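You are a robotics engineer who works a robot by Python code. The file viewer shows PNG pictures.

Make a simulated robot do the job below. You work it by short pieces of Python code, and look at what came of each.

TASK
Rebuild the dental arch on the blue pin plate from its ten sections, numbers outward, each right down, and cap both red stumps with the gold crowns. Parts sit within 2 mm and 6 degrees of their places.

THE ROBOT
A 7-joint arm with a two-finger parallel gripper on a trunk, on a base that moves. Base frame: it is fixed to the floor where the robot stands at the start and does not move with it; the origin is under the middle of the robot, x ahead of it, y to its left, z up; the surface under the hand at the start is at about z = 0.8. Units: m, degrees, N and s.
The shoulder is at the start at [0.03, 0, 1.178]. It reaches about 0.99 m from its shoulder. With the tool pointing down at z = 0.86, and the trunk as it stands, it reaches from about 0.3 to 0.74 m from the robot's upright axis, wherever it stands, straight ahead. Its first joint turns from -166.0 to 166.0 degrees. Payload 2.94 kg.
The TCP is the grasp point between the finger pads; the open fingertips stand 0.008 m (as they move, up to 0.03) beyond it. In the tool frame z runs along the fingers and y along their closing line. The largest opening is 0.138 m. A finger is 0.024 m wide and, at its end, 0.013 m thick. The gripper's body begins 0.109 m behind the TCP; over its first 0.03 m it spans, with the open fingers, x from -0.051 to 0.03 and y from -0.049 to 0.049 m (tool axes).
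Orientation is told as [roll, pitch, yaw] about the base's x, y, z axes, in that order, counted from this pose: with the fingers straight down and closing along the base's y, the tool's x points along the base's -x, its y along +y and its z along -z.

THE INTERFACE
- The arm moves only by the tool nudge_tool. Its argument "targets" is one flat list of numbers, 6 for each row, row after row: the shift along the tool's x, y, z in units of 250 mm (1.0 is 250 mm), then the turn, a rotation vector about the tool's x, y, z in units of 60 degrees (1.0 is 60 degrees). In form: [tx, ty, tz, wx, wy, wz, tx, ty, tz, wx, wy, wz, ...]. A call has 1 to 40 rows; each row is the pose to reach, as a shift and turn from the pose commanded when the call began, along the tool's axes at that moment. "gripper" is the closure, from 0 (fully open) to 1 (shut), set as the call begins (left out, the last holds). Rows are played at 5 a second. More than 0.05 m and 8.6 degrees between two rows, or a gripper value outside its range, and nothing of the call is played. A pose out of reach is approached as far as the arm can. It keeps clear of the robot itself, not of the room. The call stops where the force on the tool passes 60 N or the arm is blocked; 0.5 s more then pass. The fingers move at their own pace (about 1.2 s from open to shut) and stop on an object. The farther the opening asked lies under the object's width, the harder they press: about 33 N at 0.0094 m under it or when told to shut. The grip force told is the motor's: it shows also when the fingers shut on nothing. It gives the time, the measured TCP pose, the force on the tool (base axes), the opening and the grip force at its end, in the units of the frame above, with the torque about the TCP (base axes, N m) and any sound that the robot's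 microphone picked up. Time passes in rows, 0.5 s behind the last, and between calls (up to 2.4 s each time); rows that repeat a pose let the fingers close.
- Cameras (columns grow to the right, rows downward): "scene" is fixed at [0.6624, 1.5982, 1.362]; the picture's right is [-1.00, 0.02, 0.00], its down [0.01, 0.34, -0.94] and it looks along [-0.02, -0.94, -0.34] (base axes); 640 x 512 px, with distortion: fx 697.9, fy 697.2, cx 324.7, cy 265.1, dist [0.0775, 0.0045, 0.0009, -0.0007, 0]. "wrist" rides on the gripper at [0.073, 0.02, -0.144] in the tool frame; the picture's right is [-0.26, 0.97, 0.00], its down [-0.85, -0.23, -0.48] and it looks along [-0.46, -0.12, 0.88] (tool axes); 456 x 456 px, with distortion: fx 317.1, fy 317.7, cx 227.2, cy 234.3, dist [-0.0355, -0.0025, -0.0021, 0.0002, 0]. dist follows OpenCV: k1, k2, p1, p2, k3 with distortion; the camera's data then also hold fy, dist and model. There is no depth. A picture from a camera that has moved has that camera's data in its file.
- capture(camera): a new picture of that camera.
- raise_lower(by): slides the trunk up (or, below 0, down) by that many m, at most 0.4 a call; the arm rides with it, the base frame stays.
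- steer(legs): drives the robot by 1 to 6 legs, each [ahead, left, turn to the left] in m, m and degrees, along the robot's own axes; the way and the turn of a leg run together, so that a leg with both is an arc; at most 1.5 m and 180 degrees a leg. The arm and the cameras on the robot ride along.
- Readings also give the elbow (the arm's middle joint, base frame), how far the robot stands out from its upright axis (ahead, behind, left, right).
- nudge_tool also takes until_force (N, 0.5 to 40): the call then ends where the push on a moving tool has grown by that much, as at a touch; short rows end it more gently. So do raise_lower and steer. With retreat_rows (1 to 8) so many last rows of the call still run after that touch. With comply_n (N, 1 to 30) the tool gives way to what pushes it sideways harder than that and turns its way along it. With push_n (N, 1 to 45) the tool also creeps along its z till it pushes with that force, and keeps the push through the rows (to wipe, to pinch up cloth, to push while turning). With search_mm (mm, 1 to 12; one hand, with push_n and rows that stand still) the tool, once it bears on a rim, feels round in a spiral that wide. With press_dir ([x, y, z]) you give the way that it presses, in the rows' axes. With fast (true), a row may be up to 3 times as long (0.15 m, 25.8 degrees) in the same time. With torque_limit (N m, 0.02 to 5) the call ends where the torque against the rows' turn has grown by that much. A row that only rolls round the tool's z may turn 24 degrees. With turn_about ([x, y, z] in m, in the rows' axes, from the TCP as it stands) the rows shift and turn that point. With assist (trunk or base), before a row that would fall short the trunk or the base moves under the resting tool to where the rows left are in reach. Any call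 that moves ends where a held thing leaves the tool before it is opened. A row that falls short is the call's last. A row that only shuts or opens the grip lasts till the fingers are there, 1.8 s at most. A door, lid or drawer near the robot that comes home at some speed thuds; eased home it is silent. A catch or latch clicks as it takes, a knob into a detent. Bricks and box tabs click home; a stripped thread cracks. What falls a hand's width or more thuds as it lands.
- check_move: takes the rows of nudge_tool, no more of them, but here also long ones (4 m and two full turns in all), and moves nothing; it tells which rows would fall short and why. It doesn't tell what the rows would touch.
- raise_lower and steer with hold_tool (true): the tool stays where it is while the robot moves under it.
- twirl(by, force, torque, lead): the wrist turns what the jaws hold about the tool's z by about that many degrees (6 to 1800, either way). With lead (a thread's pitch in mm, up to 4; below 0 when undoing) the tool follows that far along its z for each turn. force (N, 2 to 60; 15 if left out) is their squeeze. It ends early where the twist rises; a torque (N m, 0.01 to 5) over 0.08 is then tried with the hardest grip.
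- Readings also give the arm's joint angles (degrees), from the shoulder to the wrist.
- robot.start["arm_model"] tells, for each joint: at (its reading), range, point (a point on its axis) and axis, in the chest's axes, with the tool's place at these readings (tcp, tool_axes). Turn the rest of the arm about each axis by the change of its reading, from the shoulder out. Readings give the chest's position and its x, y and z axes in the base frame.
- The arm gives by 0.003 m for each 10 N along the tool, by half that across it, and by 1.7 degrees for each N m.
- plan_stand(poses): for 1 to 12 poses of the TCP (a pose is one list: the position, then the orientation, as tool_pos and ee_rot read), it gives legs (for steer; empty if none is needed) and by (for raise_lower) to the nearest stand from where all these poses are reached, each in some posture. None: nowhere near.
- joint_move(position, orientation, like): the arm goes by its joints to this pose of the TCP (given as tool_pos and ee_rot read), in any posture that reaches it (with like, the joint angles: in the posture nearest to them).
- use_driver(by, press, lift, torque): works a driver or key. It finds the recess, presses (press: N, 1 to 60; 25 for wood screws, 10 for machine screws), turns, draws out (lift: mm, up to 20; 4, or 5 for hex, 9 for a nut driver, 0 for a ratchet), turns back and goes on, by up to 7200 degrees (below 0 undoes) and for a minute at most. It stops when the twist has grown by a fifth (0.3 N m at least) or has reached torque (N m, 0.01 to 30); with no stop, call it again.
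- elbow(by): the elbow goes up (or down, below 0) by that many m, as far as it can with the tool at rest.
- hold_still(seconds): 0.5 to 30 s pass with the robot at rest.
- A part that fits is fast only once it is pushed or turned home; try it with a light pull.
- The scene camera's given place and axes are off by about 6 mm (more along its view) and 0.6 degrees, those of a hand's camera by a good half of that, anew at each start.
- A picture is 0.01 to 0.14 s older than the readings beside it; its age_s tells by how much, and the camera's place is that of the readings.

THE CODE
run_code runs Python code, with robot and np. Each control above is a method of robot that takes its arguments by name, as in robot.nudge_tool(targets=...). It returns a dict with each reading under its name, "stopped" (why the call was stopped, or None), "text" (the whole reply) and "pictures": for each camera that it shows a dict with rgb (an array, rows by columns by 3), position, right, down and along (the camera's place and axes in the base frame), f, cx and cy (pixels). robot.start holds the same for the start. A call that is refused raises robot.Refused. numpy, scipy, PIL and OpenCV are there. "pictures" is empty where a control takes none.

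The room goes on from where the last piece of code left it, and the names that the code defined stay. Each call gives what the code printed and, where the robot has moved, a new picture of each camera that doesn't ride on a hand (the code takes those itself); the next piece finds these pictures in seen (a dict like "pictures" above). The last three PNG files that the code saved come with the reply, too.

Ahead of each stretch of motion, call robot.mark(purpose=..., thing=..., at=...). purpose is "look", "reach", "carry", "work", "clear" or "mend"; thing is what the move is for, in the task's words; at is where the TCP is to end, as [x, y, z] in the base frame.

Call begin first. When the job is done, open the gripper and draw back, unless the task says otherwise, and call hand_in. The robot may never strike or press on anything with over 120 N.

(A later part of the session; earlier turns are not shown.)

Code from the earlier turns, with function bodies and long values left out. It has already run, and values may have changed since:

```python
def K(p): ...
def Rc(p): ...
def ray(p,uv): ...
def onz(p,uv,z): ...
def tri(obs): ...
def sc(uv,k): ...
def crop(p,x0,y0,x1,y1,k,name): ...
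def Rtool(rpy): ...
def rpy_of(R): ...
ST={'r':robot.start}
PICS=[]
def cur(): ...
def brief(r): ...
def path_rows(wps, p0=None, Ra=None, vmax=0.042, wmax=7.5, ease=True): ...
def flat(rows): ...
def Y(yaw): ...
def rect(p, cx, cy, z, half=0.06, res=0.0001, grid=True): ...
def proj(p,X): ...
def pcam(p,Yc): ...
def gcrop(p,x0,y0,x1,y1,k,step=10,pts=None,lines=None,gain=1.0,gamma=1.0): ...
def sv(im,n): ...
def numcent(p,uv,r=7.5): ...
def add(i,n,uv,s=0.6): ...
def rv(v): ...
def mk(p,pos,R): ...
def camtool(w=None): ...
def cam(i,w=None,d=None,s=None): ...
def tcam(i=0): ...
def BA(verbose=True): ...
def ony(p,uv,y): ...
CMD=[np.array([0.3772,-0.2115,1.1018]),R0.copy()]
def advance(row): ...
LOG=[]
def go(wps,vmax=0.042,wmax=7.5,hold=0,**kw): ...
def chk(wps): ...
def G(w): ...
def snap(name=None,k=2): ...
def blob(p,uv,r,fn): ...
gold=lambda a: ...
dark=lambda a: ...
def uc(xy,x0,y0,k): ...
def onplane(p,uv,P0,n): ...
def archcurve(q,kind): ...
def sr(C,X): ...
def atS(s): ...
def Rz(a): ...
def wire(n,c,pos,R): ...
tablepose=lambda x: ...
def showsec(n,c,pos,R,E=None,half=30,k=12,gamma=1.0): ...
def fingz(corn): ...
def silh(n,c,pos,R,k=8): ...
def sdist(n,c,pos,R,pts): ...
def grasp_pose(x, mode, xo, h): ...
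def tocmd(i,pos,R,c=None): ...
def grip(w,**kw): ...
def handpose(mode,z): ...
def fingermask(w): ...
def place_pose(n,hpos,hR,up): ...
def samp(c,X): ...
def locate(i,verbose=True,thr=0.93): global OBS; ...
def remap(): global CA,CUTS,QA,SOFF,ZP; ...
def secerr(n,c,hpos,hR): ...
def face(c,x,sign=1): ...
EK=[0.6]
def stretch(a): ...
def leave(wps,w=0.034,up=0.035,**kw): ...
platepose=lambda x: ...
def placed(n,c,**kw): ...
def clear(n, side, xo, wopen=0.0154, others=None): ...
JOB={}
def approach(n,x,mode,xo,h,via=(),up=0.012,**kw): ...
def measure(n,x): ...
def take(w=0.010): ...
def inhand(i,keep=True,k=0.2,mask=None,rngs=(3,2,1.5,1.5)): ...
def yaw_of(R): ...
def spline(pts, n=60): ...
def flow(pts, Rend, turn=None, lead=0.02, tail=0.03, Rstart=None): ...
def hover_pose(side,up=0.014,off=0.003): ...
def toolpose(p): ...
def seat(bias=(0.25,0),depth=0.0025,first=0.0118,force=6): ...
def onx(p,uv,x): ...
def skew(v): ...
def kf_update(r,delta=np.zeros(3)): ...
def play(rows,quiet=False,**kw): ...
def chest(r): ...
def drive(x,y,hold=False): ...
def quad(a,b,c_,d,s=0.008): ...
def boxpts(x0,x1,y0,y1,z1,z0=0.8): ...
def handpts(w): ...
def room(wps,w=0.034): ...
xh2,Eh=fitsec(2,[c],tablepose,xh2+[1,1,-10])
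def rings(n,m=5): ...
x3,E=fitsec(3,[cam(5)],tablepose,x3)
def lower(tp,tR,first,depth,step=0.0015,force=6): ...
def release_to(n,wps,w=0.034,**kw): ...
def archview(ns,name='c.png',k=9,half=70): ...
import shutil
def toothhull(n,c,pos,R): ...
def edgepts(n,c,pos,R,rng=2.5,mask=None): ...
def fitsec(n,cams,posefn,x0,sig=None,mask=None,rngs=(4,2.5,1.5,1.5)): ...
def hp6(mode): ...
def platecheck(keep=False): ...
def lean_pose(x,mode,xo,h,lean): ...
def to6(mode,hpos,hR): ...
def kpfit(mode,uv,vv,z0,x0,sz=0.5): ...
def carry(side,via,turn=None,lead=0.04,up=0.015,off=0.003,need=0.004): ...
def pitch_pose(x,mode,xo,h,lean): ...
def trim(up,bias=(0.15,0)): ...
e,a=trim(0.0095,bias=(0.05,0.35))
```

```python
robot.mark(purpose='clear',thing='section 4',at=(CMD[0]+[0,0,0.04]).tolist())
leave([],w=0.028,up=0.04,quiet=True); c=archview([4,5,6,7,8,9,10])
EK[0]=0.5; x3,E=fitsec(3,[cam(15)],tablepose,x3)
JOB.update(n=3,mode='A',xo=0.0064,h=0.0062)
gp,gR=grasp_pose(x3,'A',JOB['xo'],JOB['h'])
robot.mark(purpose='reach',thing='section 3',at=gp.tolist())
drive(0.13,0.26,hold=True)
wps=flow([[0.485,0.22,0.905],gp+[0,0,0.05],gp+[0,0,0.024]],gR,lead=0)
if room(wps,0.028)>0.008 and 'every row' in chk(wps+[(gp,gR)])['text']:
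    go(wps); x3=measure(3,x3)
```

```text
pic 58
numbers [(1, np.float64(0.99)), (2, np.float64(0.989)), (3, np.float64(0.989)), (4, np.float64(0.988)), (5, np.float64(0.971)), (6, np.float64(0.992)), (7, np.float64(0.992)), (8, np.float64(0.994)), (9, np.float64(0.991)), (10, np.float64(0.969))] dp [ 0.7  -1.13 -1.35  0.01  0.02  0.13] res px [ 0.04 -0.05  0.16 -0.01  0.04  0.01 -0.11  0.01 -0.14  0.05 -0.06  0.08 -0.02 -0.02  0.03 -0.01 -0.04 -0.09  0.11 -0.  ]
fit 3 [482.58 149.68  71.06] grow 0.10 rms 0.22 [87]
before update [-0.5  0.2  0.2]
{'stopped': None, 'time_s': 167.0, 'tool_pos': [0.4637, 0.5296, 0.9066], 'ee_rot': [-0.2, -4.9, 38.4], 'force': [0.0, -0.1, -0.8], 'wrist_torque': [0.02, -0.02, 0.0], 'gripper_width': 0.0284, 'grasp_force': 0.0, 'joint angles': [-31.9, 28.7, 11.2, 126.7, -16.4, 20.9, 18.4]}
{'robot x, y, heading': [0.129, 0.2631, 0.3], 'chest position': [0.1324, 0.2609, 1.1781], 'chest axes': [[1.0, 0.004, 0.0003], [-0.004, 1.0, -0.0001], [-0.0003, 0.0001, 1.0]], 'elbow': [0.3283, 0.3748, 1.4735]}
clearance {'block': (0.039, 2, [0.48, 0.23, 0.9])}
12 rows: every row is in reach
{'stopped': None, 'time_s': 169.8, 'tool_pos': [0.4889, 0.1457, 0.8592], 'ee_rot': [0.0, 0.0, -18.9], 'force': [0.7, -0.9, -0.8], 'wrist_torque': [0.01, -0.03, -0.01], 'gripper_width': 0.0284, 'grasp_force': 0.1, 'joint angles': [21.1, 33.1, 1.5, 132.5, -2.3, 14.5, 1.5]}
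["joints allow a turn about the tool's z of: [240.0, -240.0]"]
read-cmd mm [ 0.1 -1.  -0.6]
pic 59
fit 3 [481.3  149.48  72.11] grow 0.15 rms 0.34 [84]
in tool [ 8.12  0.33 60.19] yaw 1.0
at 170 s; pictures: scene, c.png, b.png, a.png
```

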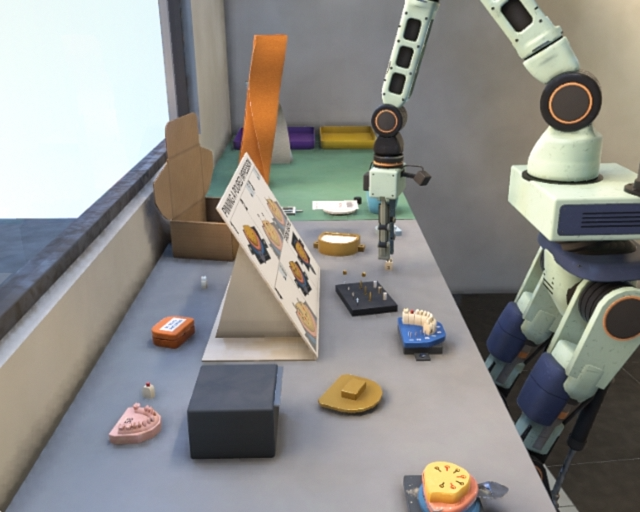

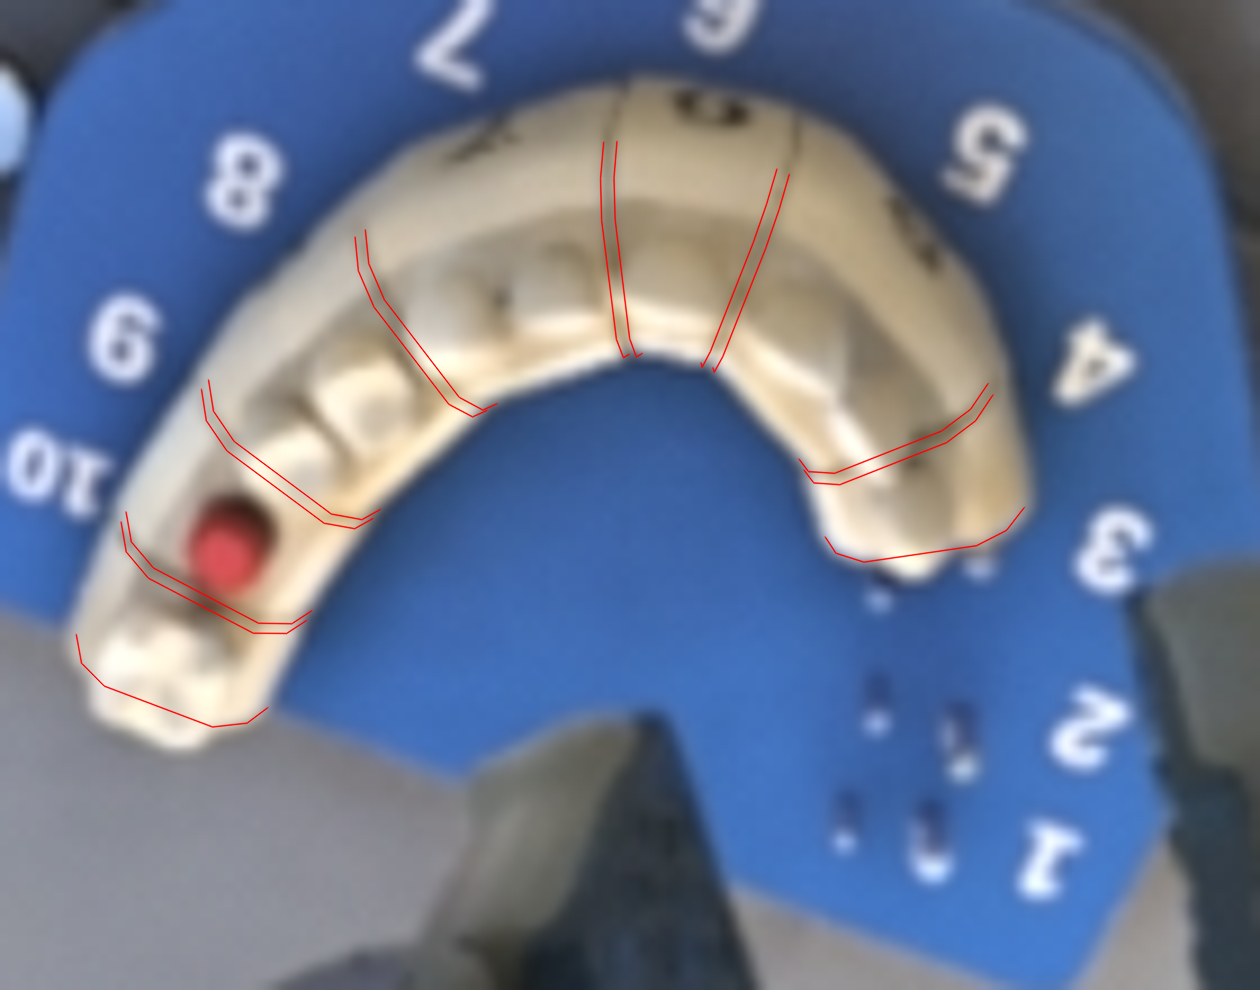

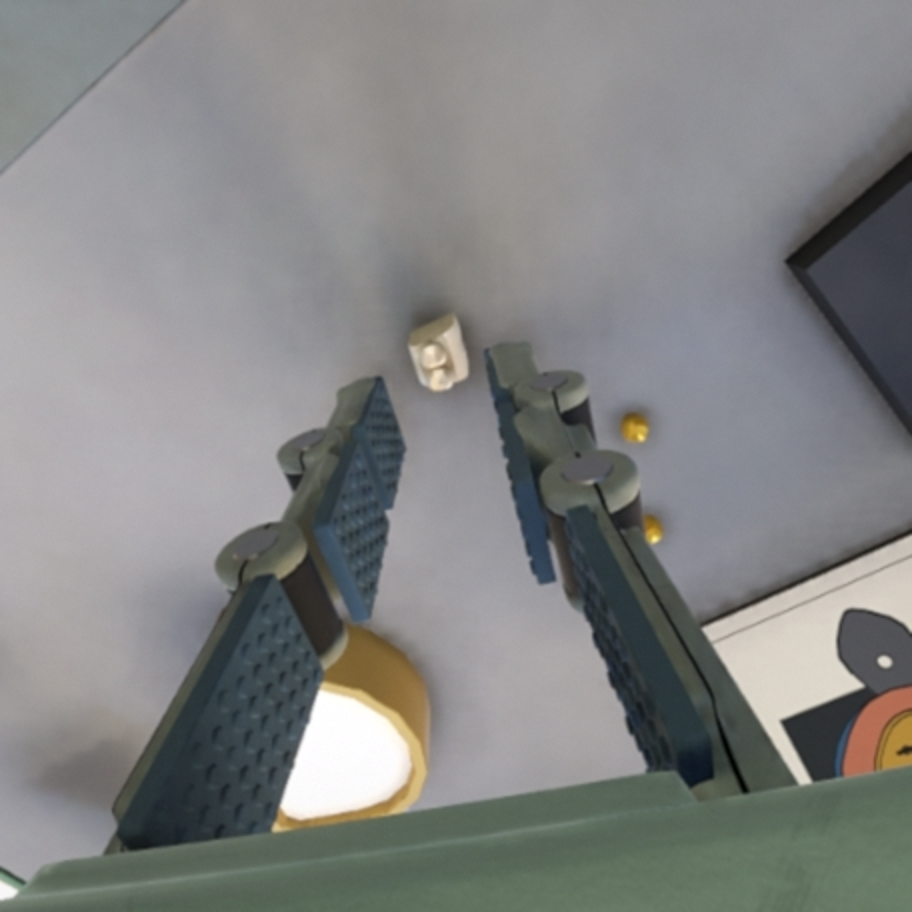

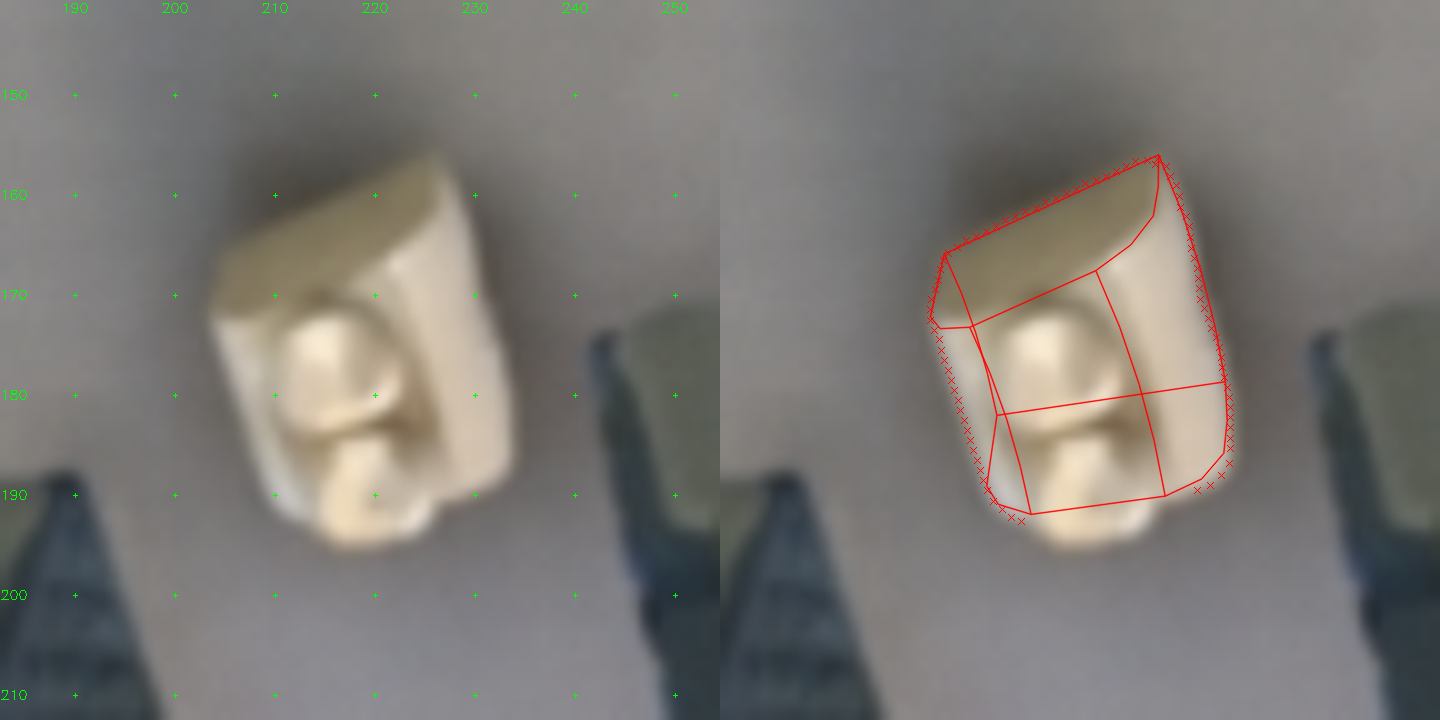

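```python
JOB['xo']=0.0067
take(); shutil.copy('a.png','c.png')
if 0.0145<ST['r']['gripper_width']<0.0165 and abs(JOB['xh'][0]-7)<1.2:
    carry(-1,[CMD[0]+[0,0.003,0.07]],lead=0.04,up=0.021,off=0.0025)
    e,a=trim(0.011)
```

```text
pic 60
{'stopped': None, 'time_s': 171.9, 'tool_pos': [0.4874, 0.1476, 0.8348], 'ee_rot': [0.1, -0.1, -17.9], 'force': [0.5, 0.3, 0.5], 'wrist_torque': [-0.02, 0.02, 0.01], 'gripper_width': 0.0151, 'grasp_force': 19.9, 'joint angles': [20.8, 37.1, 1.2, 132.1, -2.9, 10.8, 1.1]}
['mean force: [-0.07, -0.08, -0.03]', "joints allow a turn about the tool's z of: [240.0, -240.0]"]
read-cmd mm [-0.3  0.1 -1.2]
pic 61
z in hand 0.03673519696895011
fit 3 [6.77 0.28 0.05] grow 0.10 rms 0.26 [62]
clearance {'block': (0.045, 2, [0.49, 0.23, 0.91])}
13 rows: every row is in reach
{'stopped': None, 'time_s': 175.0, 'tool_pos': [0.478, 0.5353, 0.8797], 'ee_rot': [-0.1, 0.1, 23.4], 'force': [-0.2, 0.0, -0.1], 'wrist_torque': [0.02, 0.01, 0.05], 'gripper_width': 0.0151, 'grasp_force': 20.2, 'joint angles': [-32.6, 35.5, 9.5, 119.1, -12.3, 26.5, 28.2]}
["joints allow a turn about the tool's z of: [210.0, -250.0]"]
read-cmd mm [ 0.4  1.2 -1.7]
pic 62
numbers [(3, np.float64(0.993)), (4, np.float64(0.995)), (5, np.float64(0.984)), (6, np.float64(0.986)), (7, np.float64(0.993)), (8, np.float64(0.972))] dp [ 1.03 -0.28 -0.85  0.04 -0.02 -0.02] res px [ 0.01  0.01 -0.05  0.   -0.06  0.03  0.01  0.05 -0.01 -0.07  0.1  -0.03]
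fit 3 [ 6.85  0.31 -0.82] grow 0.18 rms 0.30 [62]
held [6.7711 0.2807 0.0528]
section off (out,along,up) mm [-0.2  -3.88 18.35] deg [ 0.04  0.09 -0.02]
pic 63
numbers [(4, np.float64(0.988)), (5, np.float64(0.984)), (6, np.float64(0.986)), (7, np.float64(0.991)), (8, np.float64(0.978))] dp [ 0.07 -0.62 -0.44  0.01 -0.   -0.05] res px [-0.07  0.01  0.01  0.03  0.04  0.03 -0.03 -0.05  0.04 -0.03]
fit 3 [ 6.73  0.35 -0.48] grow 0.27 rms 0.28 [40]
held [6.7711 0.2807 0.0528]
section off (out,along,up) mm [-0.13  0.96 11.82] deg [ 0.03  0.03 -0.03]
at 176 s; pictures: scene, c.png, b.png, a.png
```

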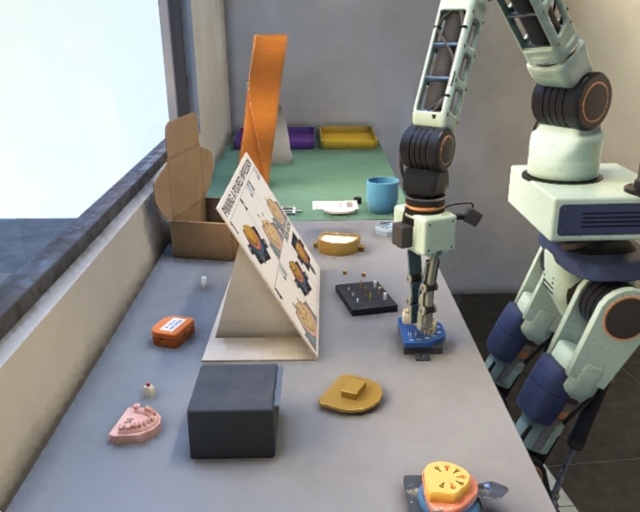

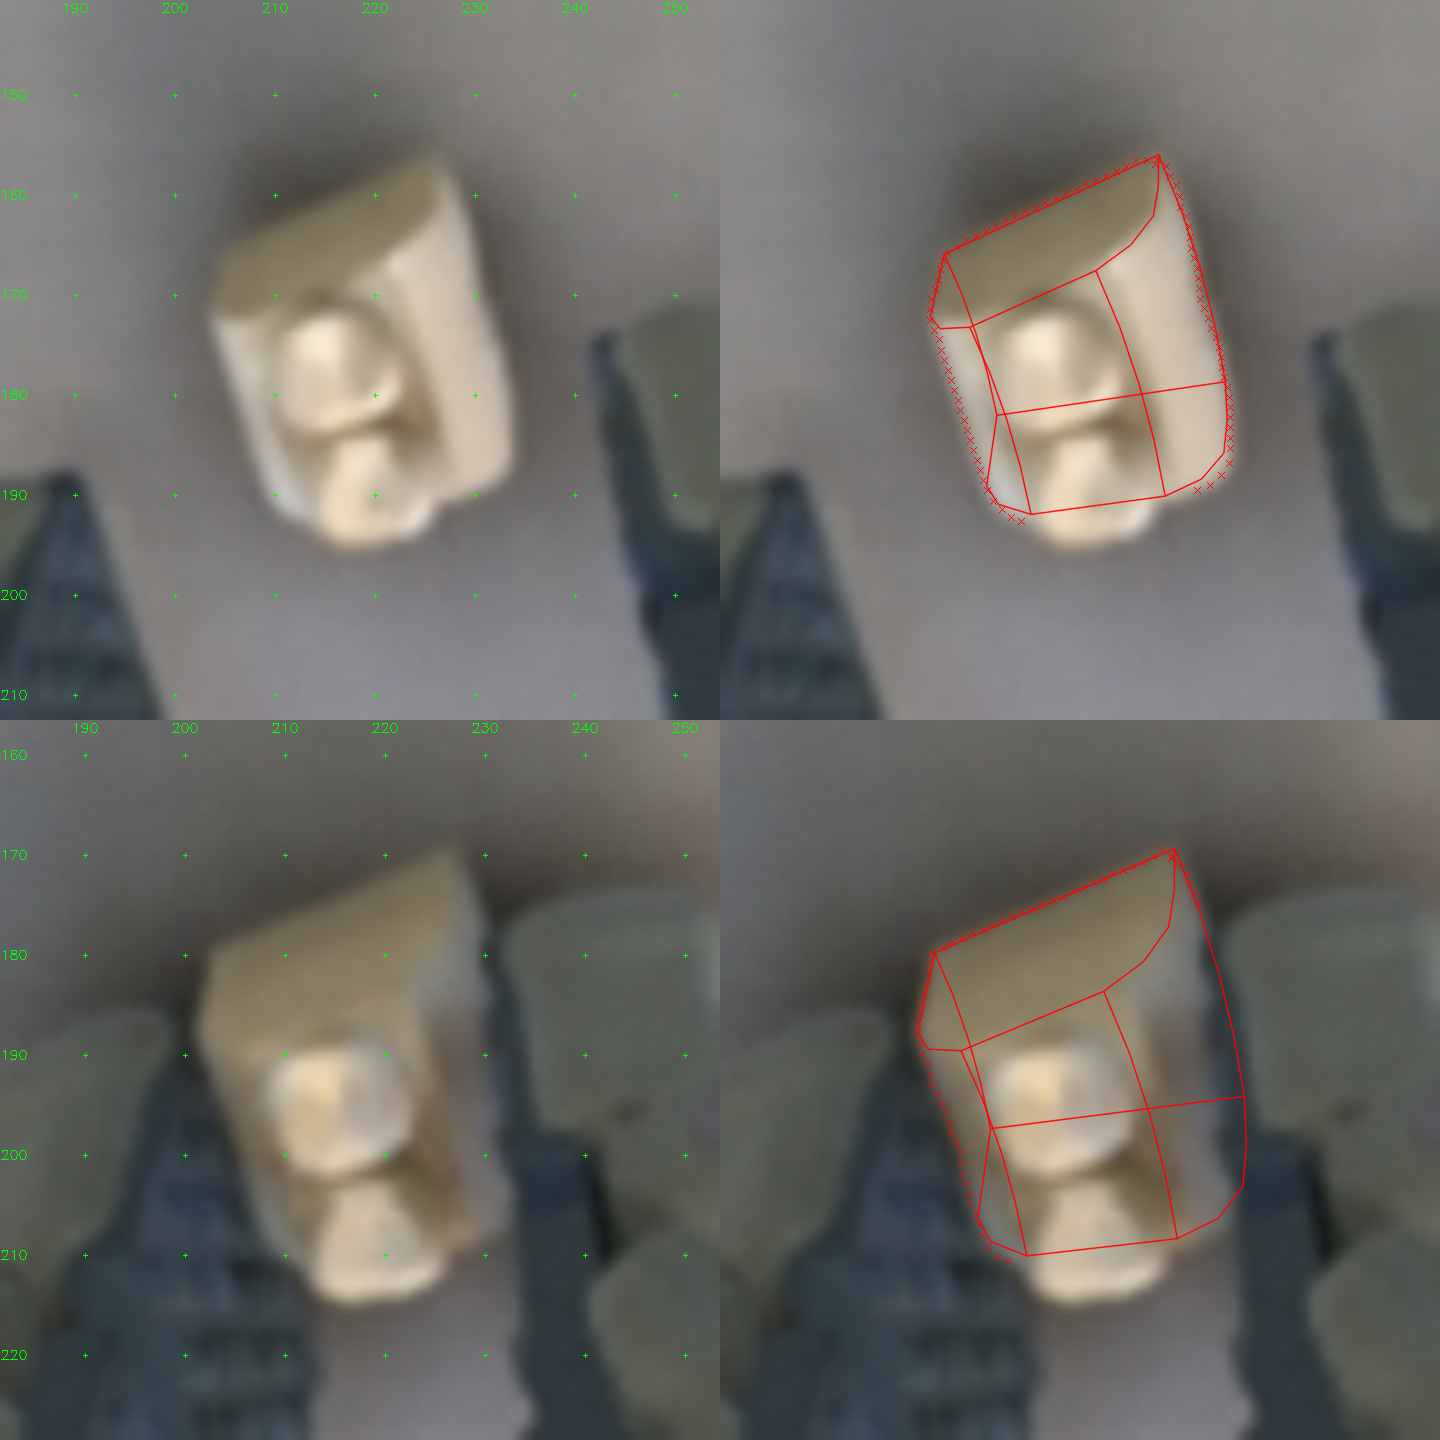

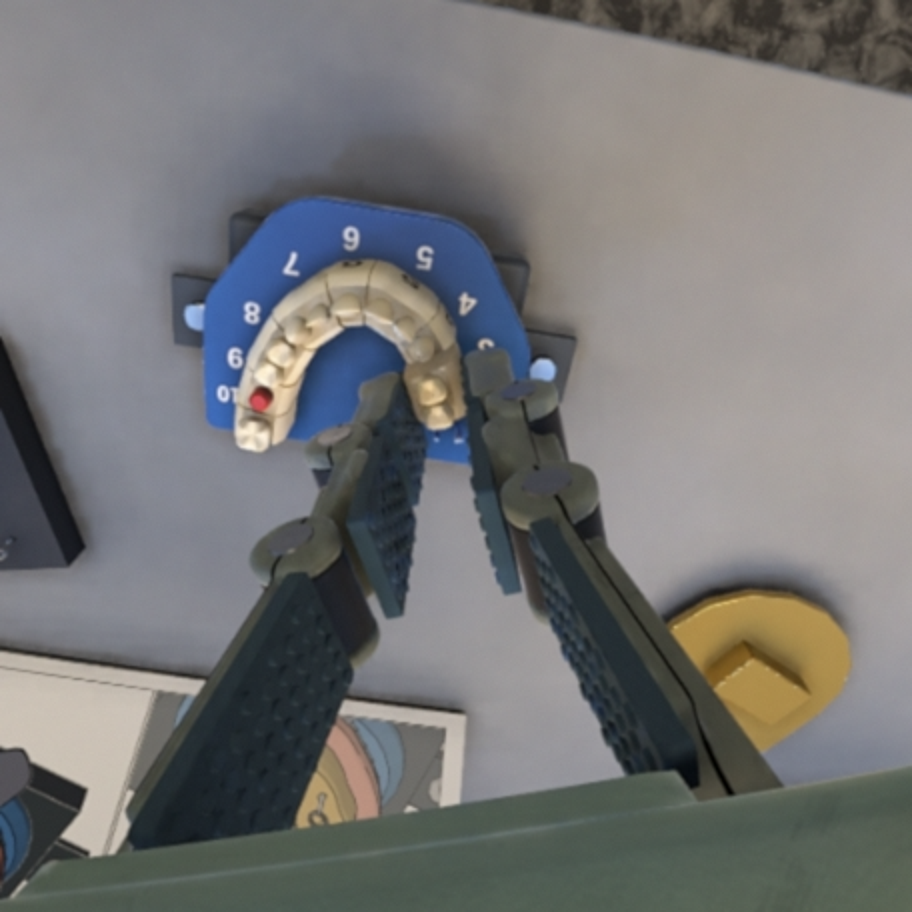

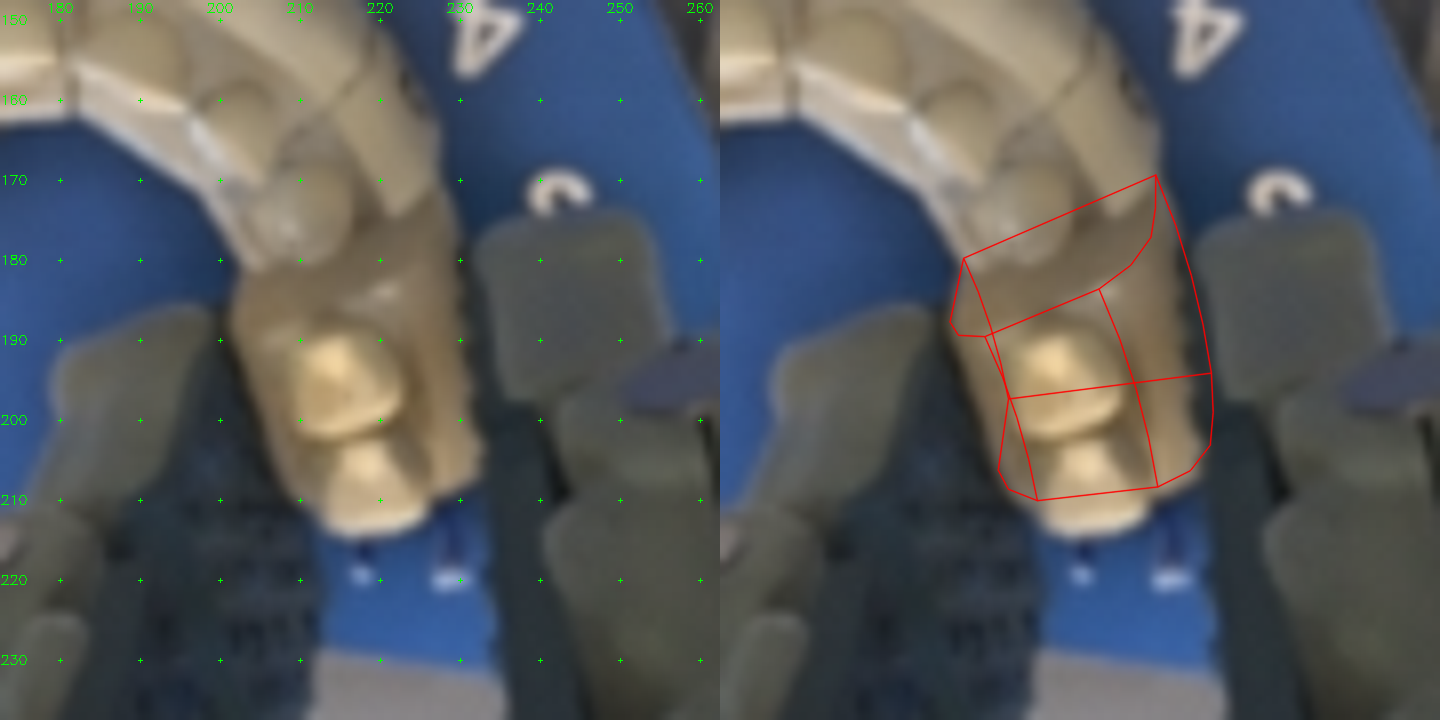

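```python
JOB['xh']=np.array([6.8,0.3,-0.3])
e,a=platecheck()
seat(bias=(0.15,0.05),first=0.0108,depth=0.002,force=5)
```

```text
pic 64
numbers [(4, np.float64(0.988)), (5, np.float64(0.984)), (6, np.float64(0.986)), (7, np.float64(0.991)), (8, np.float64(0.978))] dp [ 0.07 -0.63 -0.45  0.01 -0.   -0.05] res px [-0.07  0.01  0.01  0.03  0.03  0.03 -0.03 -0.05  0.04 -0.03]
fit 3 [ 6.77  0.34 -0.59] grow 0.26 rms 0.29 [40]
held [ 6.8  0.3 -0.3]
section off (out,along,up) mm [-0.11  0.99 11.81] deg [ 0.03  0.03 -0.38]
[0.4748 0.5334 0.8623] [ 0.0199 -0.0078 23.8306]
{'stopped': None, 'time_s': 178.5, 'tool_pos': [0.4743, 0.5341, 0.8605], 'ee_rot': [0.0, 0.1, 24.0], 'force': [0.2, -0.3, 3.0], 'wrist_torque': [0.01, 0.02, -0.02], 'gripper_width': 0.0151, 'grasp_force': 19.8, 'joint angles': [-33.6, 38.0, 8.6, 119.4, -13.1, 23.6, 28.7]}
["joints allow a turn about the tool's z of: [210.0, -250.0]"]
read-cmd mm [-0.5  0.7  0.2]
rows 11
above seat mm -1.8
pic 65
numbers [(4, np.float64(0.975)), (5, np.float64(0.983)), (6, np.float64(0.983)), (7, np.float64(0.984)), (8, np.float64(0.976))] dp [ 0.65 -1.45  0.06 -0.01 -0.01 -0.02] res px [-0.07  0.07  0.02 -0.04  0.01  0.01 -0.02 -0.09  0.03  0.05]
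fit 3 [6.28 0.39 0.47] grow 0.28 rms 0.49 [45]
held [ 6.8  0.3 -0.3]
section off (out,along,up) mm [ 0.07  0.24 -0.94] deg [ 0.14 -0.03  0.08]
at 179 s; pictures: scene, b.png, a.png
```

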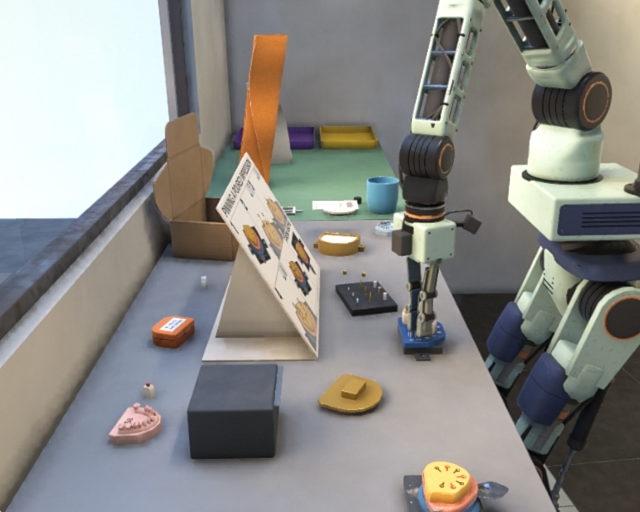

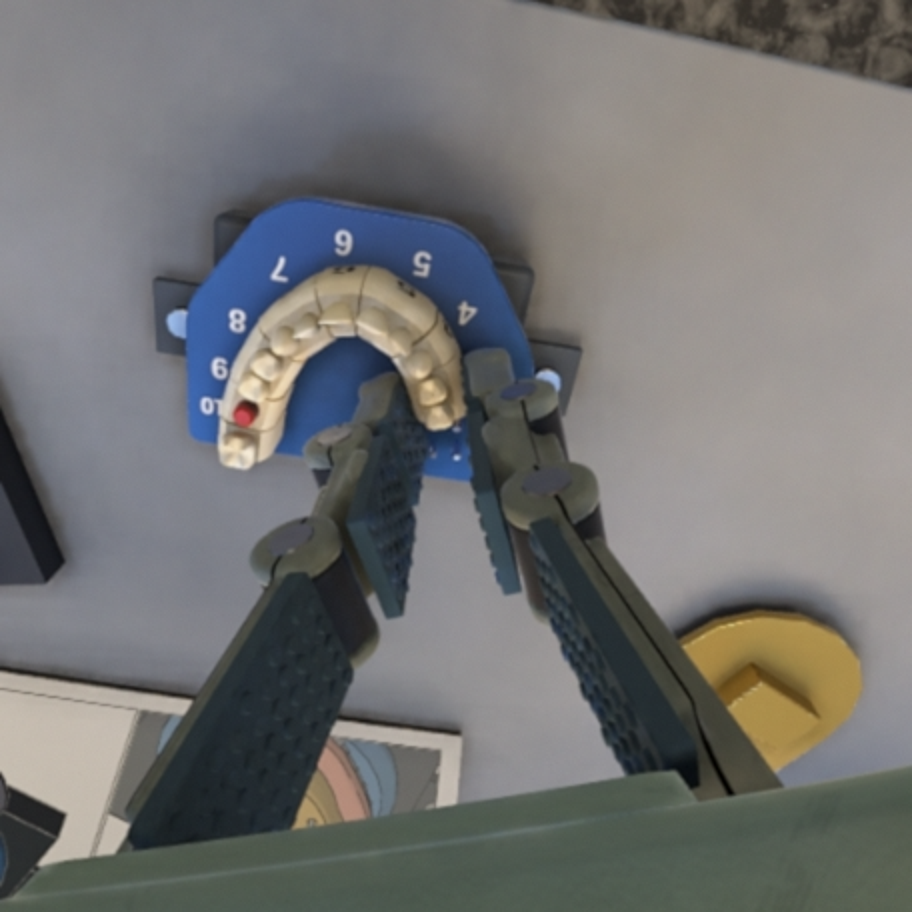

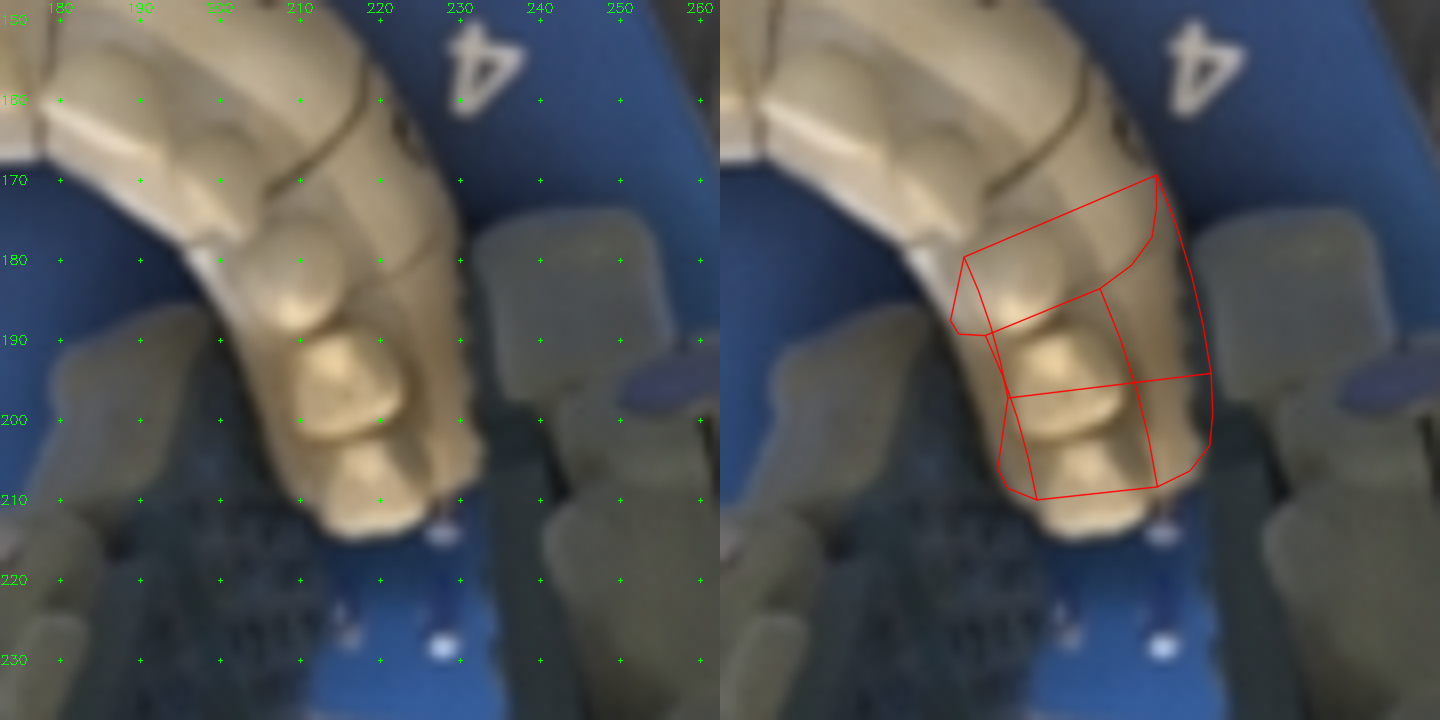

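```python
robot.mark(purpose='clear',thing='section 3',at=(CMD[0]+[0,0,0.04]).tolist())
leave([],w=0.028,up=0.04,quiet=True); c=archview([3,4,5,6,7,8,9,10])
u=proj(c,[0.47,0.507,0.835])[0].round().astype(int); sv(gcrop(c,u[0]-70,u[1]-55,u[0]+70,u[1]+55,9,step=0),'a.png')
```

```text
pic 66
numbers [(1, np.float64(0.951)), (3, np.float64(0.985)), (4, np.float64(0.987)), (5, np.float64(0.984)), (6, np.float64(0.99)), (7, np.float64(0.995)), (8, np.float64(0.987)), (9, np.float64(0.959))] dp [ 0.57 -0.84 -0.57  0.02  0.    0.04] res px [ 0.19 -0.08 -0.04  0.09 -0.11  0.08 -0.1  -0.    0.03  0.05 -0.02 -0.08 -0.   -0.01  0.07 -0.05]
at 180 s; pictures: scene, c.png, a.png
```

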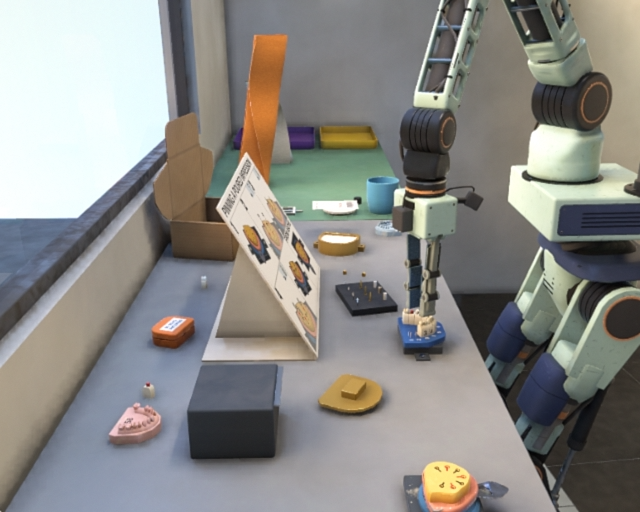

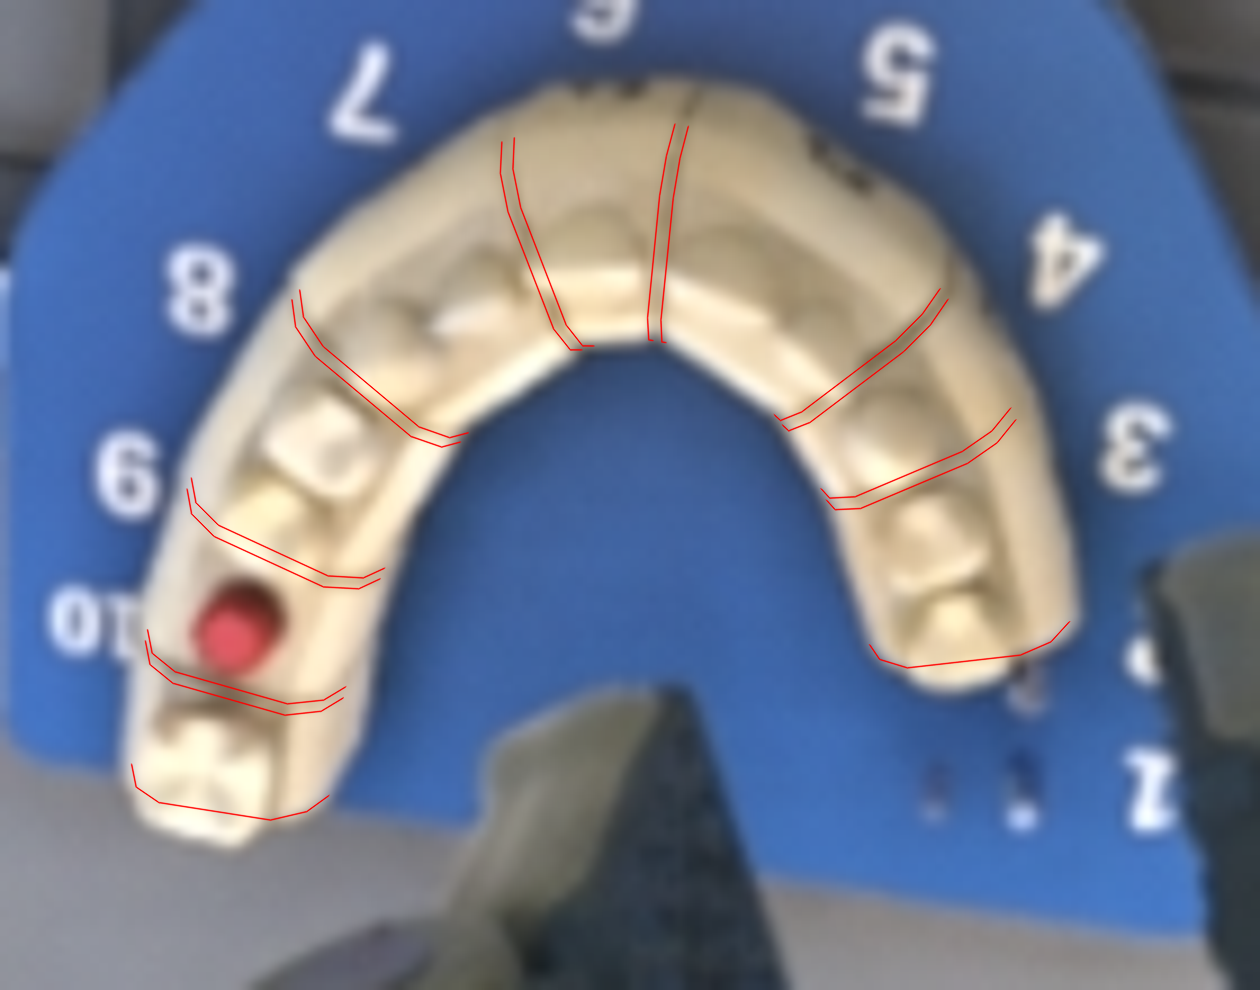

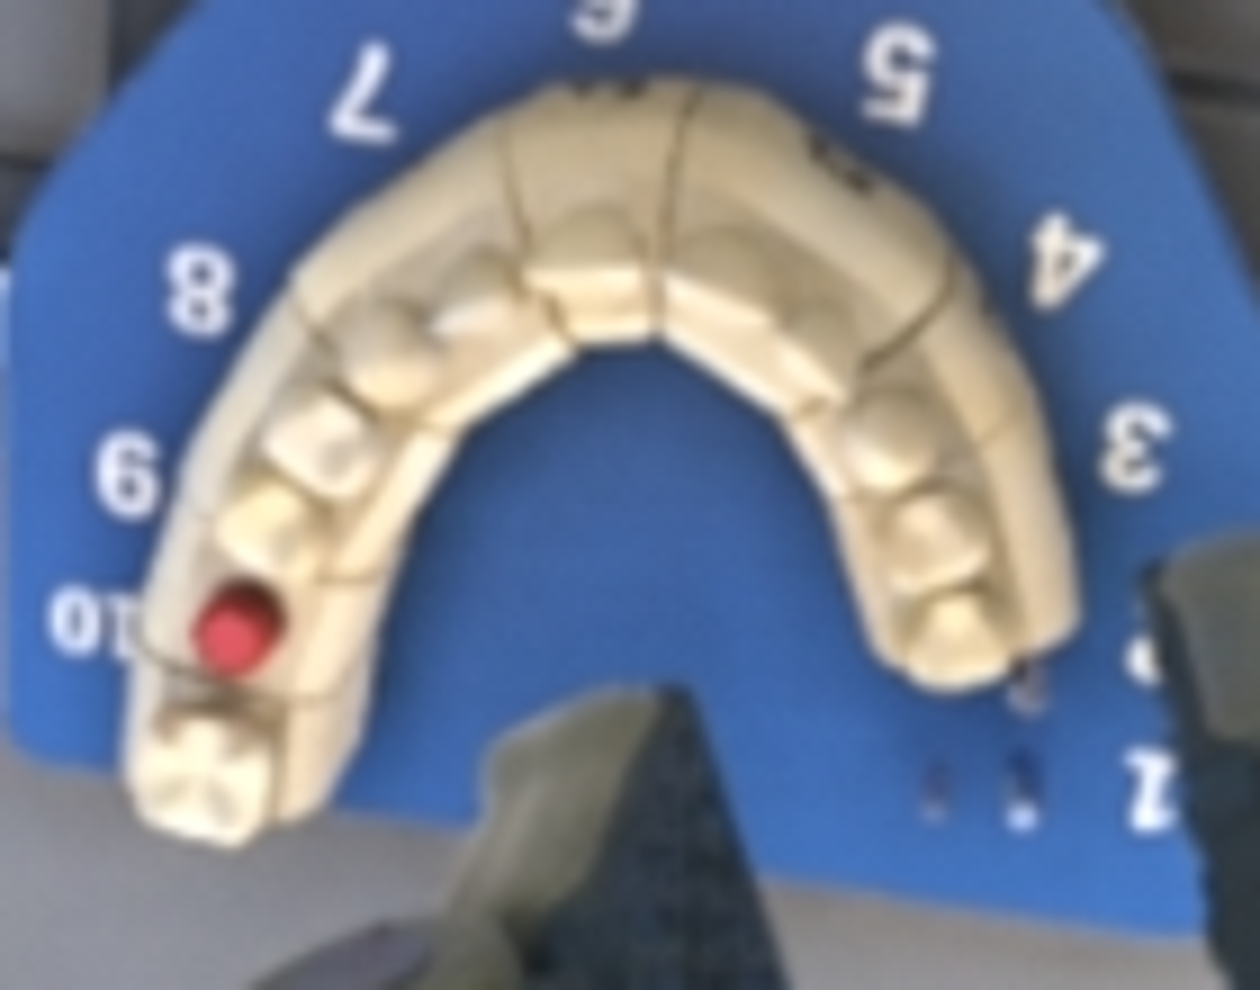

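```python
JOB.update(n=2,mode='A',xo=0.0076,h=0.006)
gp,gR=grasp_pose(xh2,'A',JOB['xo'],JOB['h'])
robot.mark(purpose='reach',thing='section 2',at=gp.tolist())
wps=flow([[0.62,0.66,0.945]],Y(-40),lead=0,tail=0)
if room(wps)>0.01 and 'every row' in chk(wps)['text']:
    go(wps,wmax=8.2,gripper=G(0.03),quiet=True)
    drive(0.215,0.73,hold=True)
    wps=flow([[0.86,0.665,0.92],gp+[0,0,0.055],gp+[0,0,0.022]],gR,lead=0,tail=0.04)
    if room(wps+[(gp,gR)],0.03)>0.008 and 'every row' in chk(wps+[(gp,gR)])['text']:
        go(wps,vmax=0.038); xh2=measure(2,xh2); fitsec(2,[cam(JOB['pic'])],tablepose,xh2+[0,0,180])
```

```text
clearance {}
11 rows: every row is in reach
before update [-1.3  0.8  0.4]
{'stopped': None, 'time_s': 192.4, 'tool_pos': [0.6185, 0.6608, 0.9459], 'ee_rot': [-0.1, 0.0, -40.2], 'force': [-0.5, 0.2, -0.5], 'wrist_torque': [0.01, 0.0, 0.02], 'gripper_width': 0.031, 'grasp_force': 0.0, 'joint angles': [3.9, 22.1, -7.4, 126.9, 5.2, 31.4, 25.2]}
{'robot x, y, heading': [0.2198, 0.731, 0.2], 'chest position': [0.2192, 0.7282, 1.1769], 'chest axes': [[1.0, 0.0025, 0.0002], [-0.0025, 1.0, -0.0002], [-0.0002, 0.0002, 1.0]], 'elbow': [0.413, 0.7114, 1.4971]}
clearance {'darkbox': (0.05, 0, [0.86, 0.66, 0.92]), 'easel': (0.046, 13, [0.78, 0.66, 0.93]), 'pink': (0.038, 4, [0.9, 0.66, 0.84]), 'wall': (0.046, 37, [0.9, 0.66, 0.84])}
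14 rows: every row is in reach
{'stopped': None, 'time_s': 195.5, 'tool_pos': [0.901, 0.6573, 0.8561], 'ee_rot': [0.1, 0.0, -116.6], 'force': [-0.4, -0.6, -0.5], 'wrist_torque': [0.01, 0.04, -0.01], 'gripper_width': 0.031, 'grasp_force': 0.2, 'joint angles': [-4.1, 68.3, -22.5, 56.5, 24.3, 59.1, 99.2]}
["joints allow a turn about the tool's z of: [80.0, -300.0]"]
read-cmd mm [ 0.2 -1.2 -1. ]
pic 67
fit 2 [902.67 667.73 -29.08] grow -0.11 rms 0.35 [91]
in tool [ 9.39 -2.52 57.36] yaw -2.36
fit 2 [902.37 667.82 157.03] grow -0.11 rms 0.67 [82]
at 195 s; pictures: scene, b.png, a.png
```

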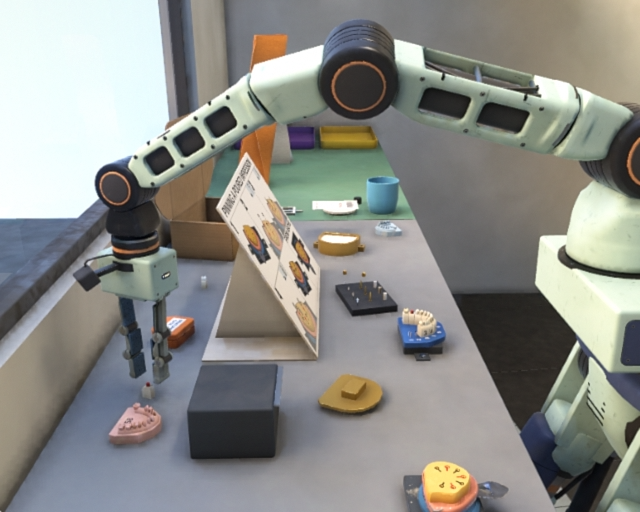

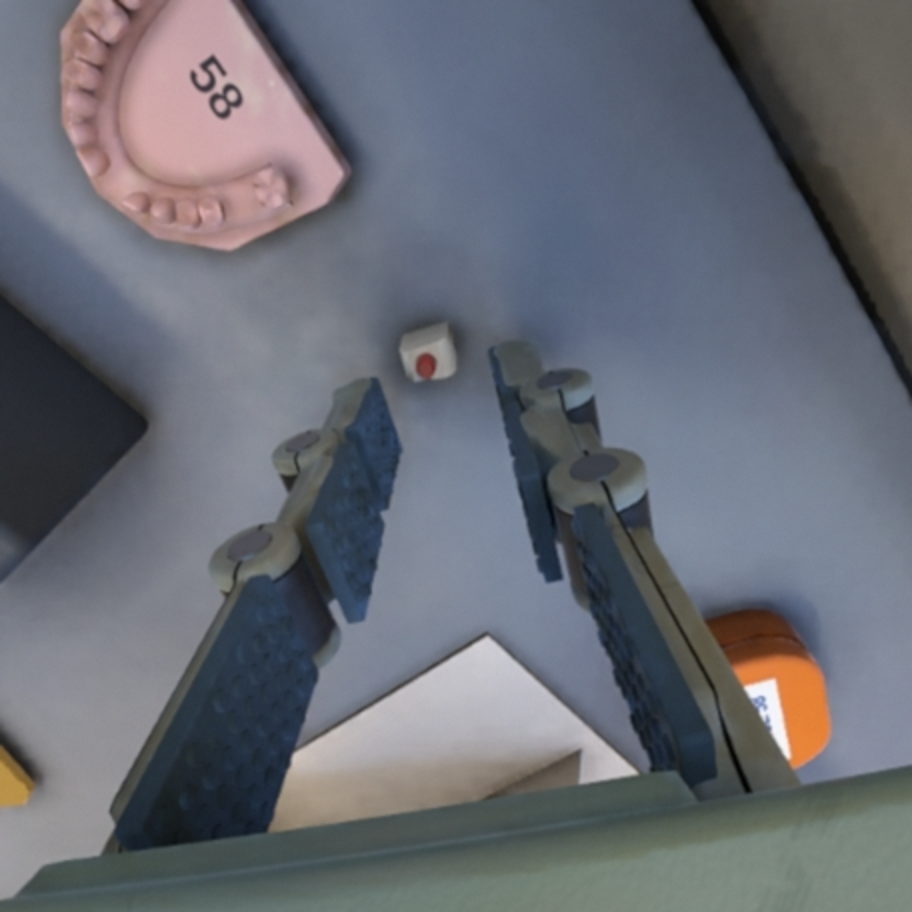

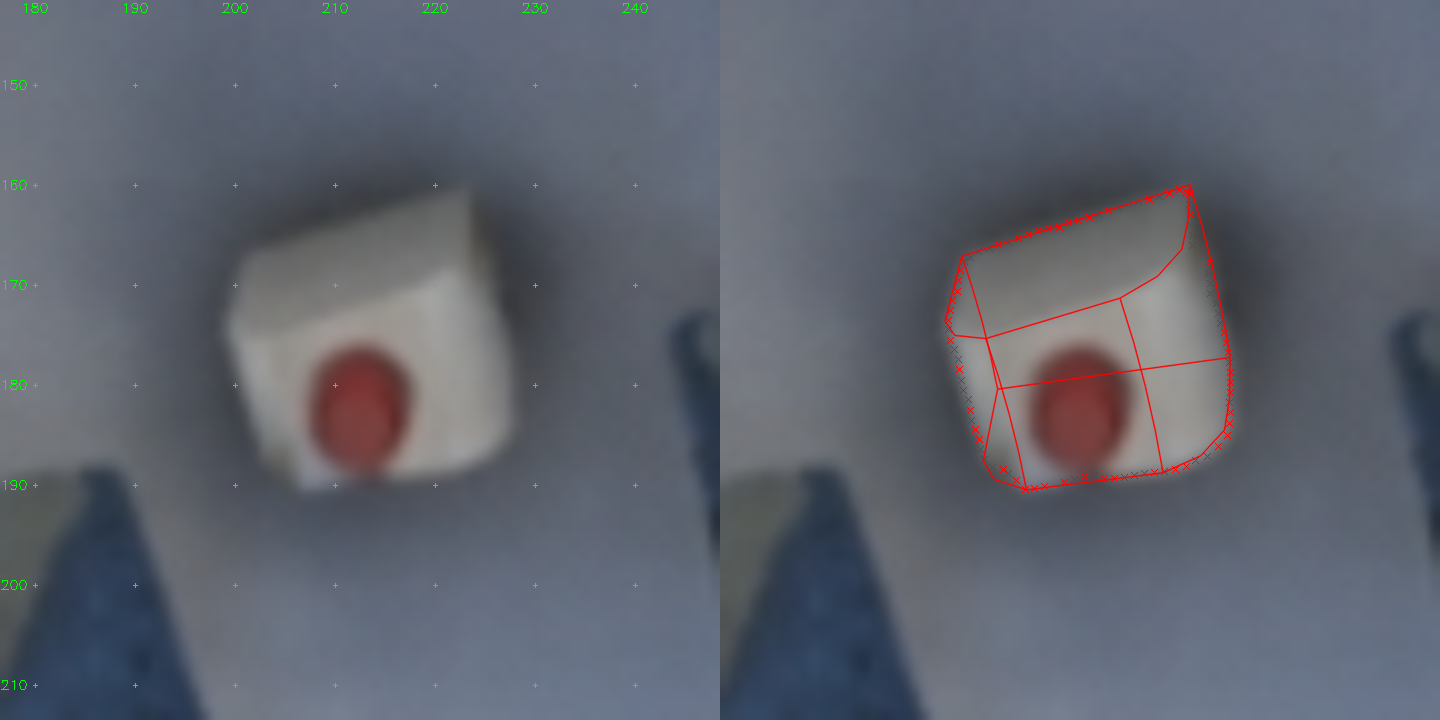

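```python
JOB['x'][2]=-28.3
take(); shutil.copy('a.png','c.png')
if 0.0145<ST['r']['gripper_width']<0.0165 and abs(JOB['xh'][0]-7.8)<1.2:
    carry(-1,[CMD[0]+[-0.003,0,0.05],[0.84,0.665,0.92],[0.62,0.65,0.925]],lead=0.04,up=0.018,off=0.0025)
```

```text
pic 68
{'stopped': None, 'time_s': 197.5, 'tool_pos': [0.9012, 0.6629, 0.8367], 'ee_rot': [0.1, -0.1, -118.2], 'force': [0.7, 0.4, 0.1], 'wrist_torque': [0.0, 0.03, 0.0], 'gripper_width': 0.0153, 'grasp_force': 15.8, 'joint angles': [-4.4, 70.1, -22.4, 56.5, 25.0, 57.4, 100.8]}
['mean force: [0.38, 0.12, -0.16]', "joints allow a turn about the tool's z of: [80.0, -300.0]"]
read-cmd mm [ 1.1  0.7 -0.3]
pic 69
z in hand 0.03728156190543441
fit 2 [ 5.98  0.22 -0.13] grow 0.03 rms 0.25 [61]
at 198 s; pictures: scene, a.png, c.png
```

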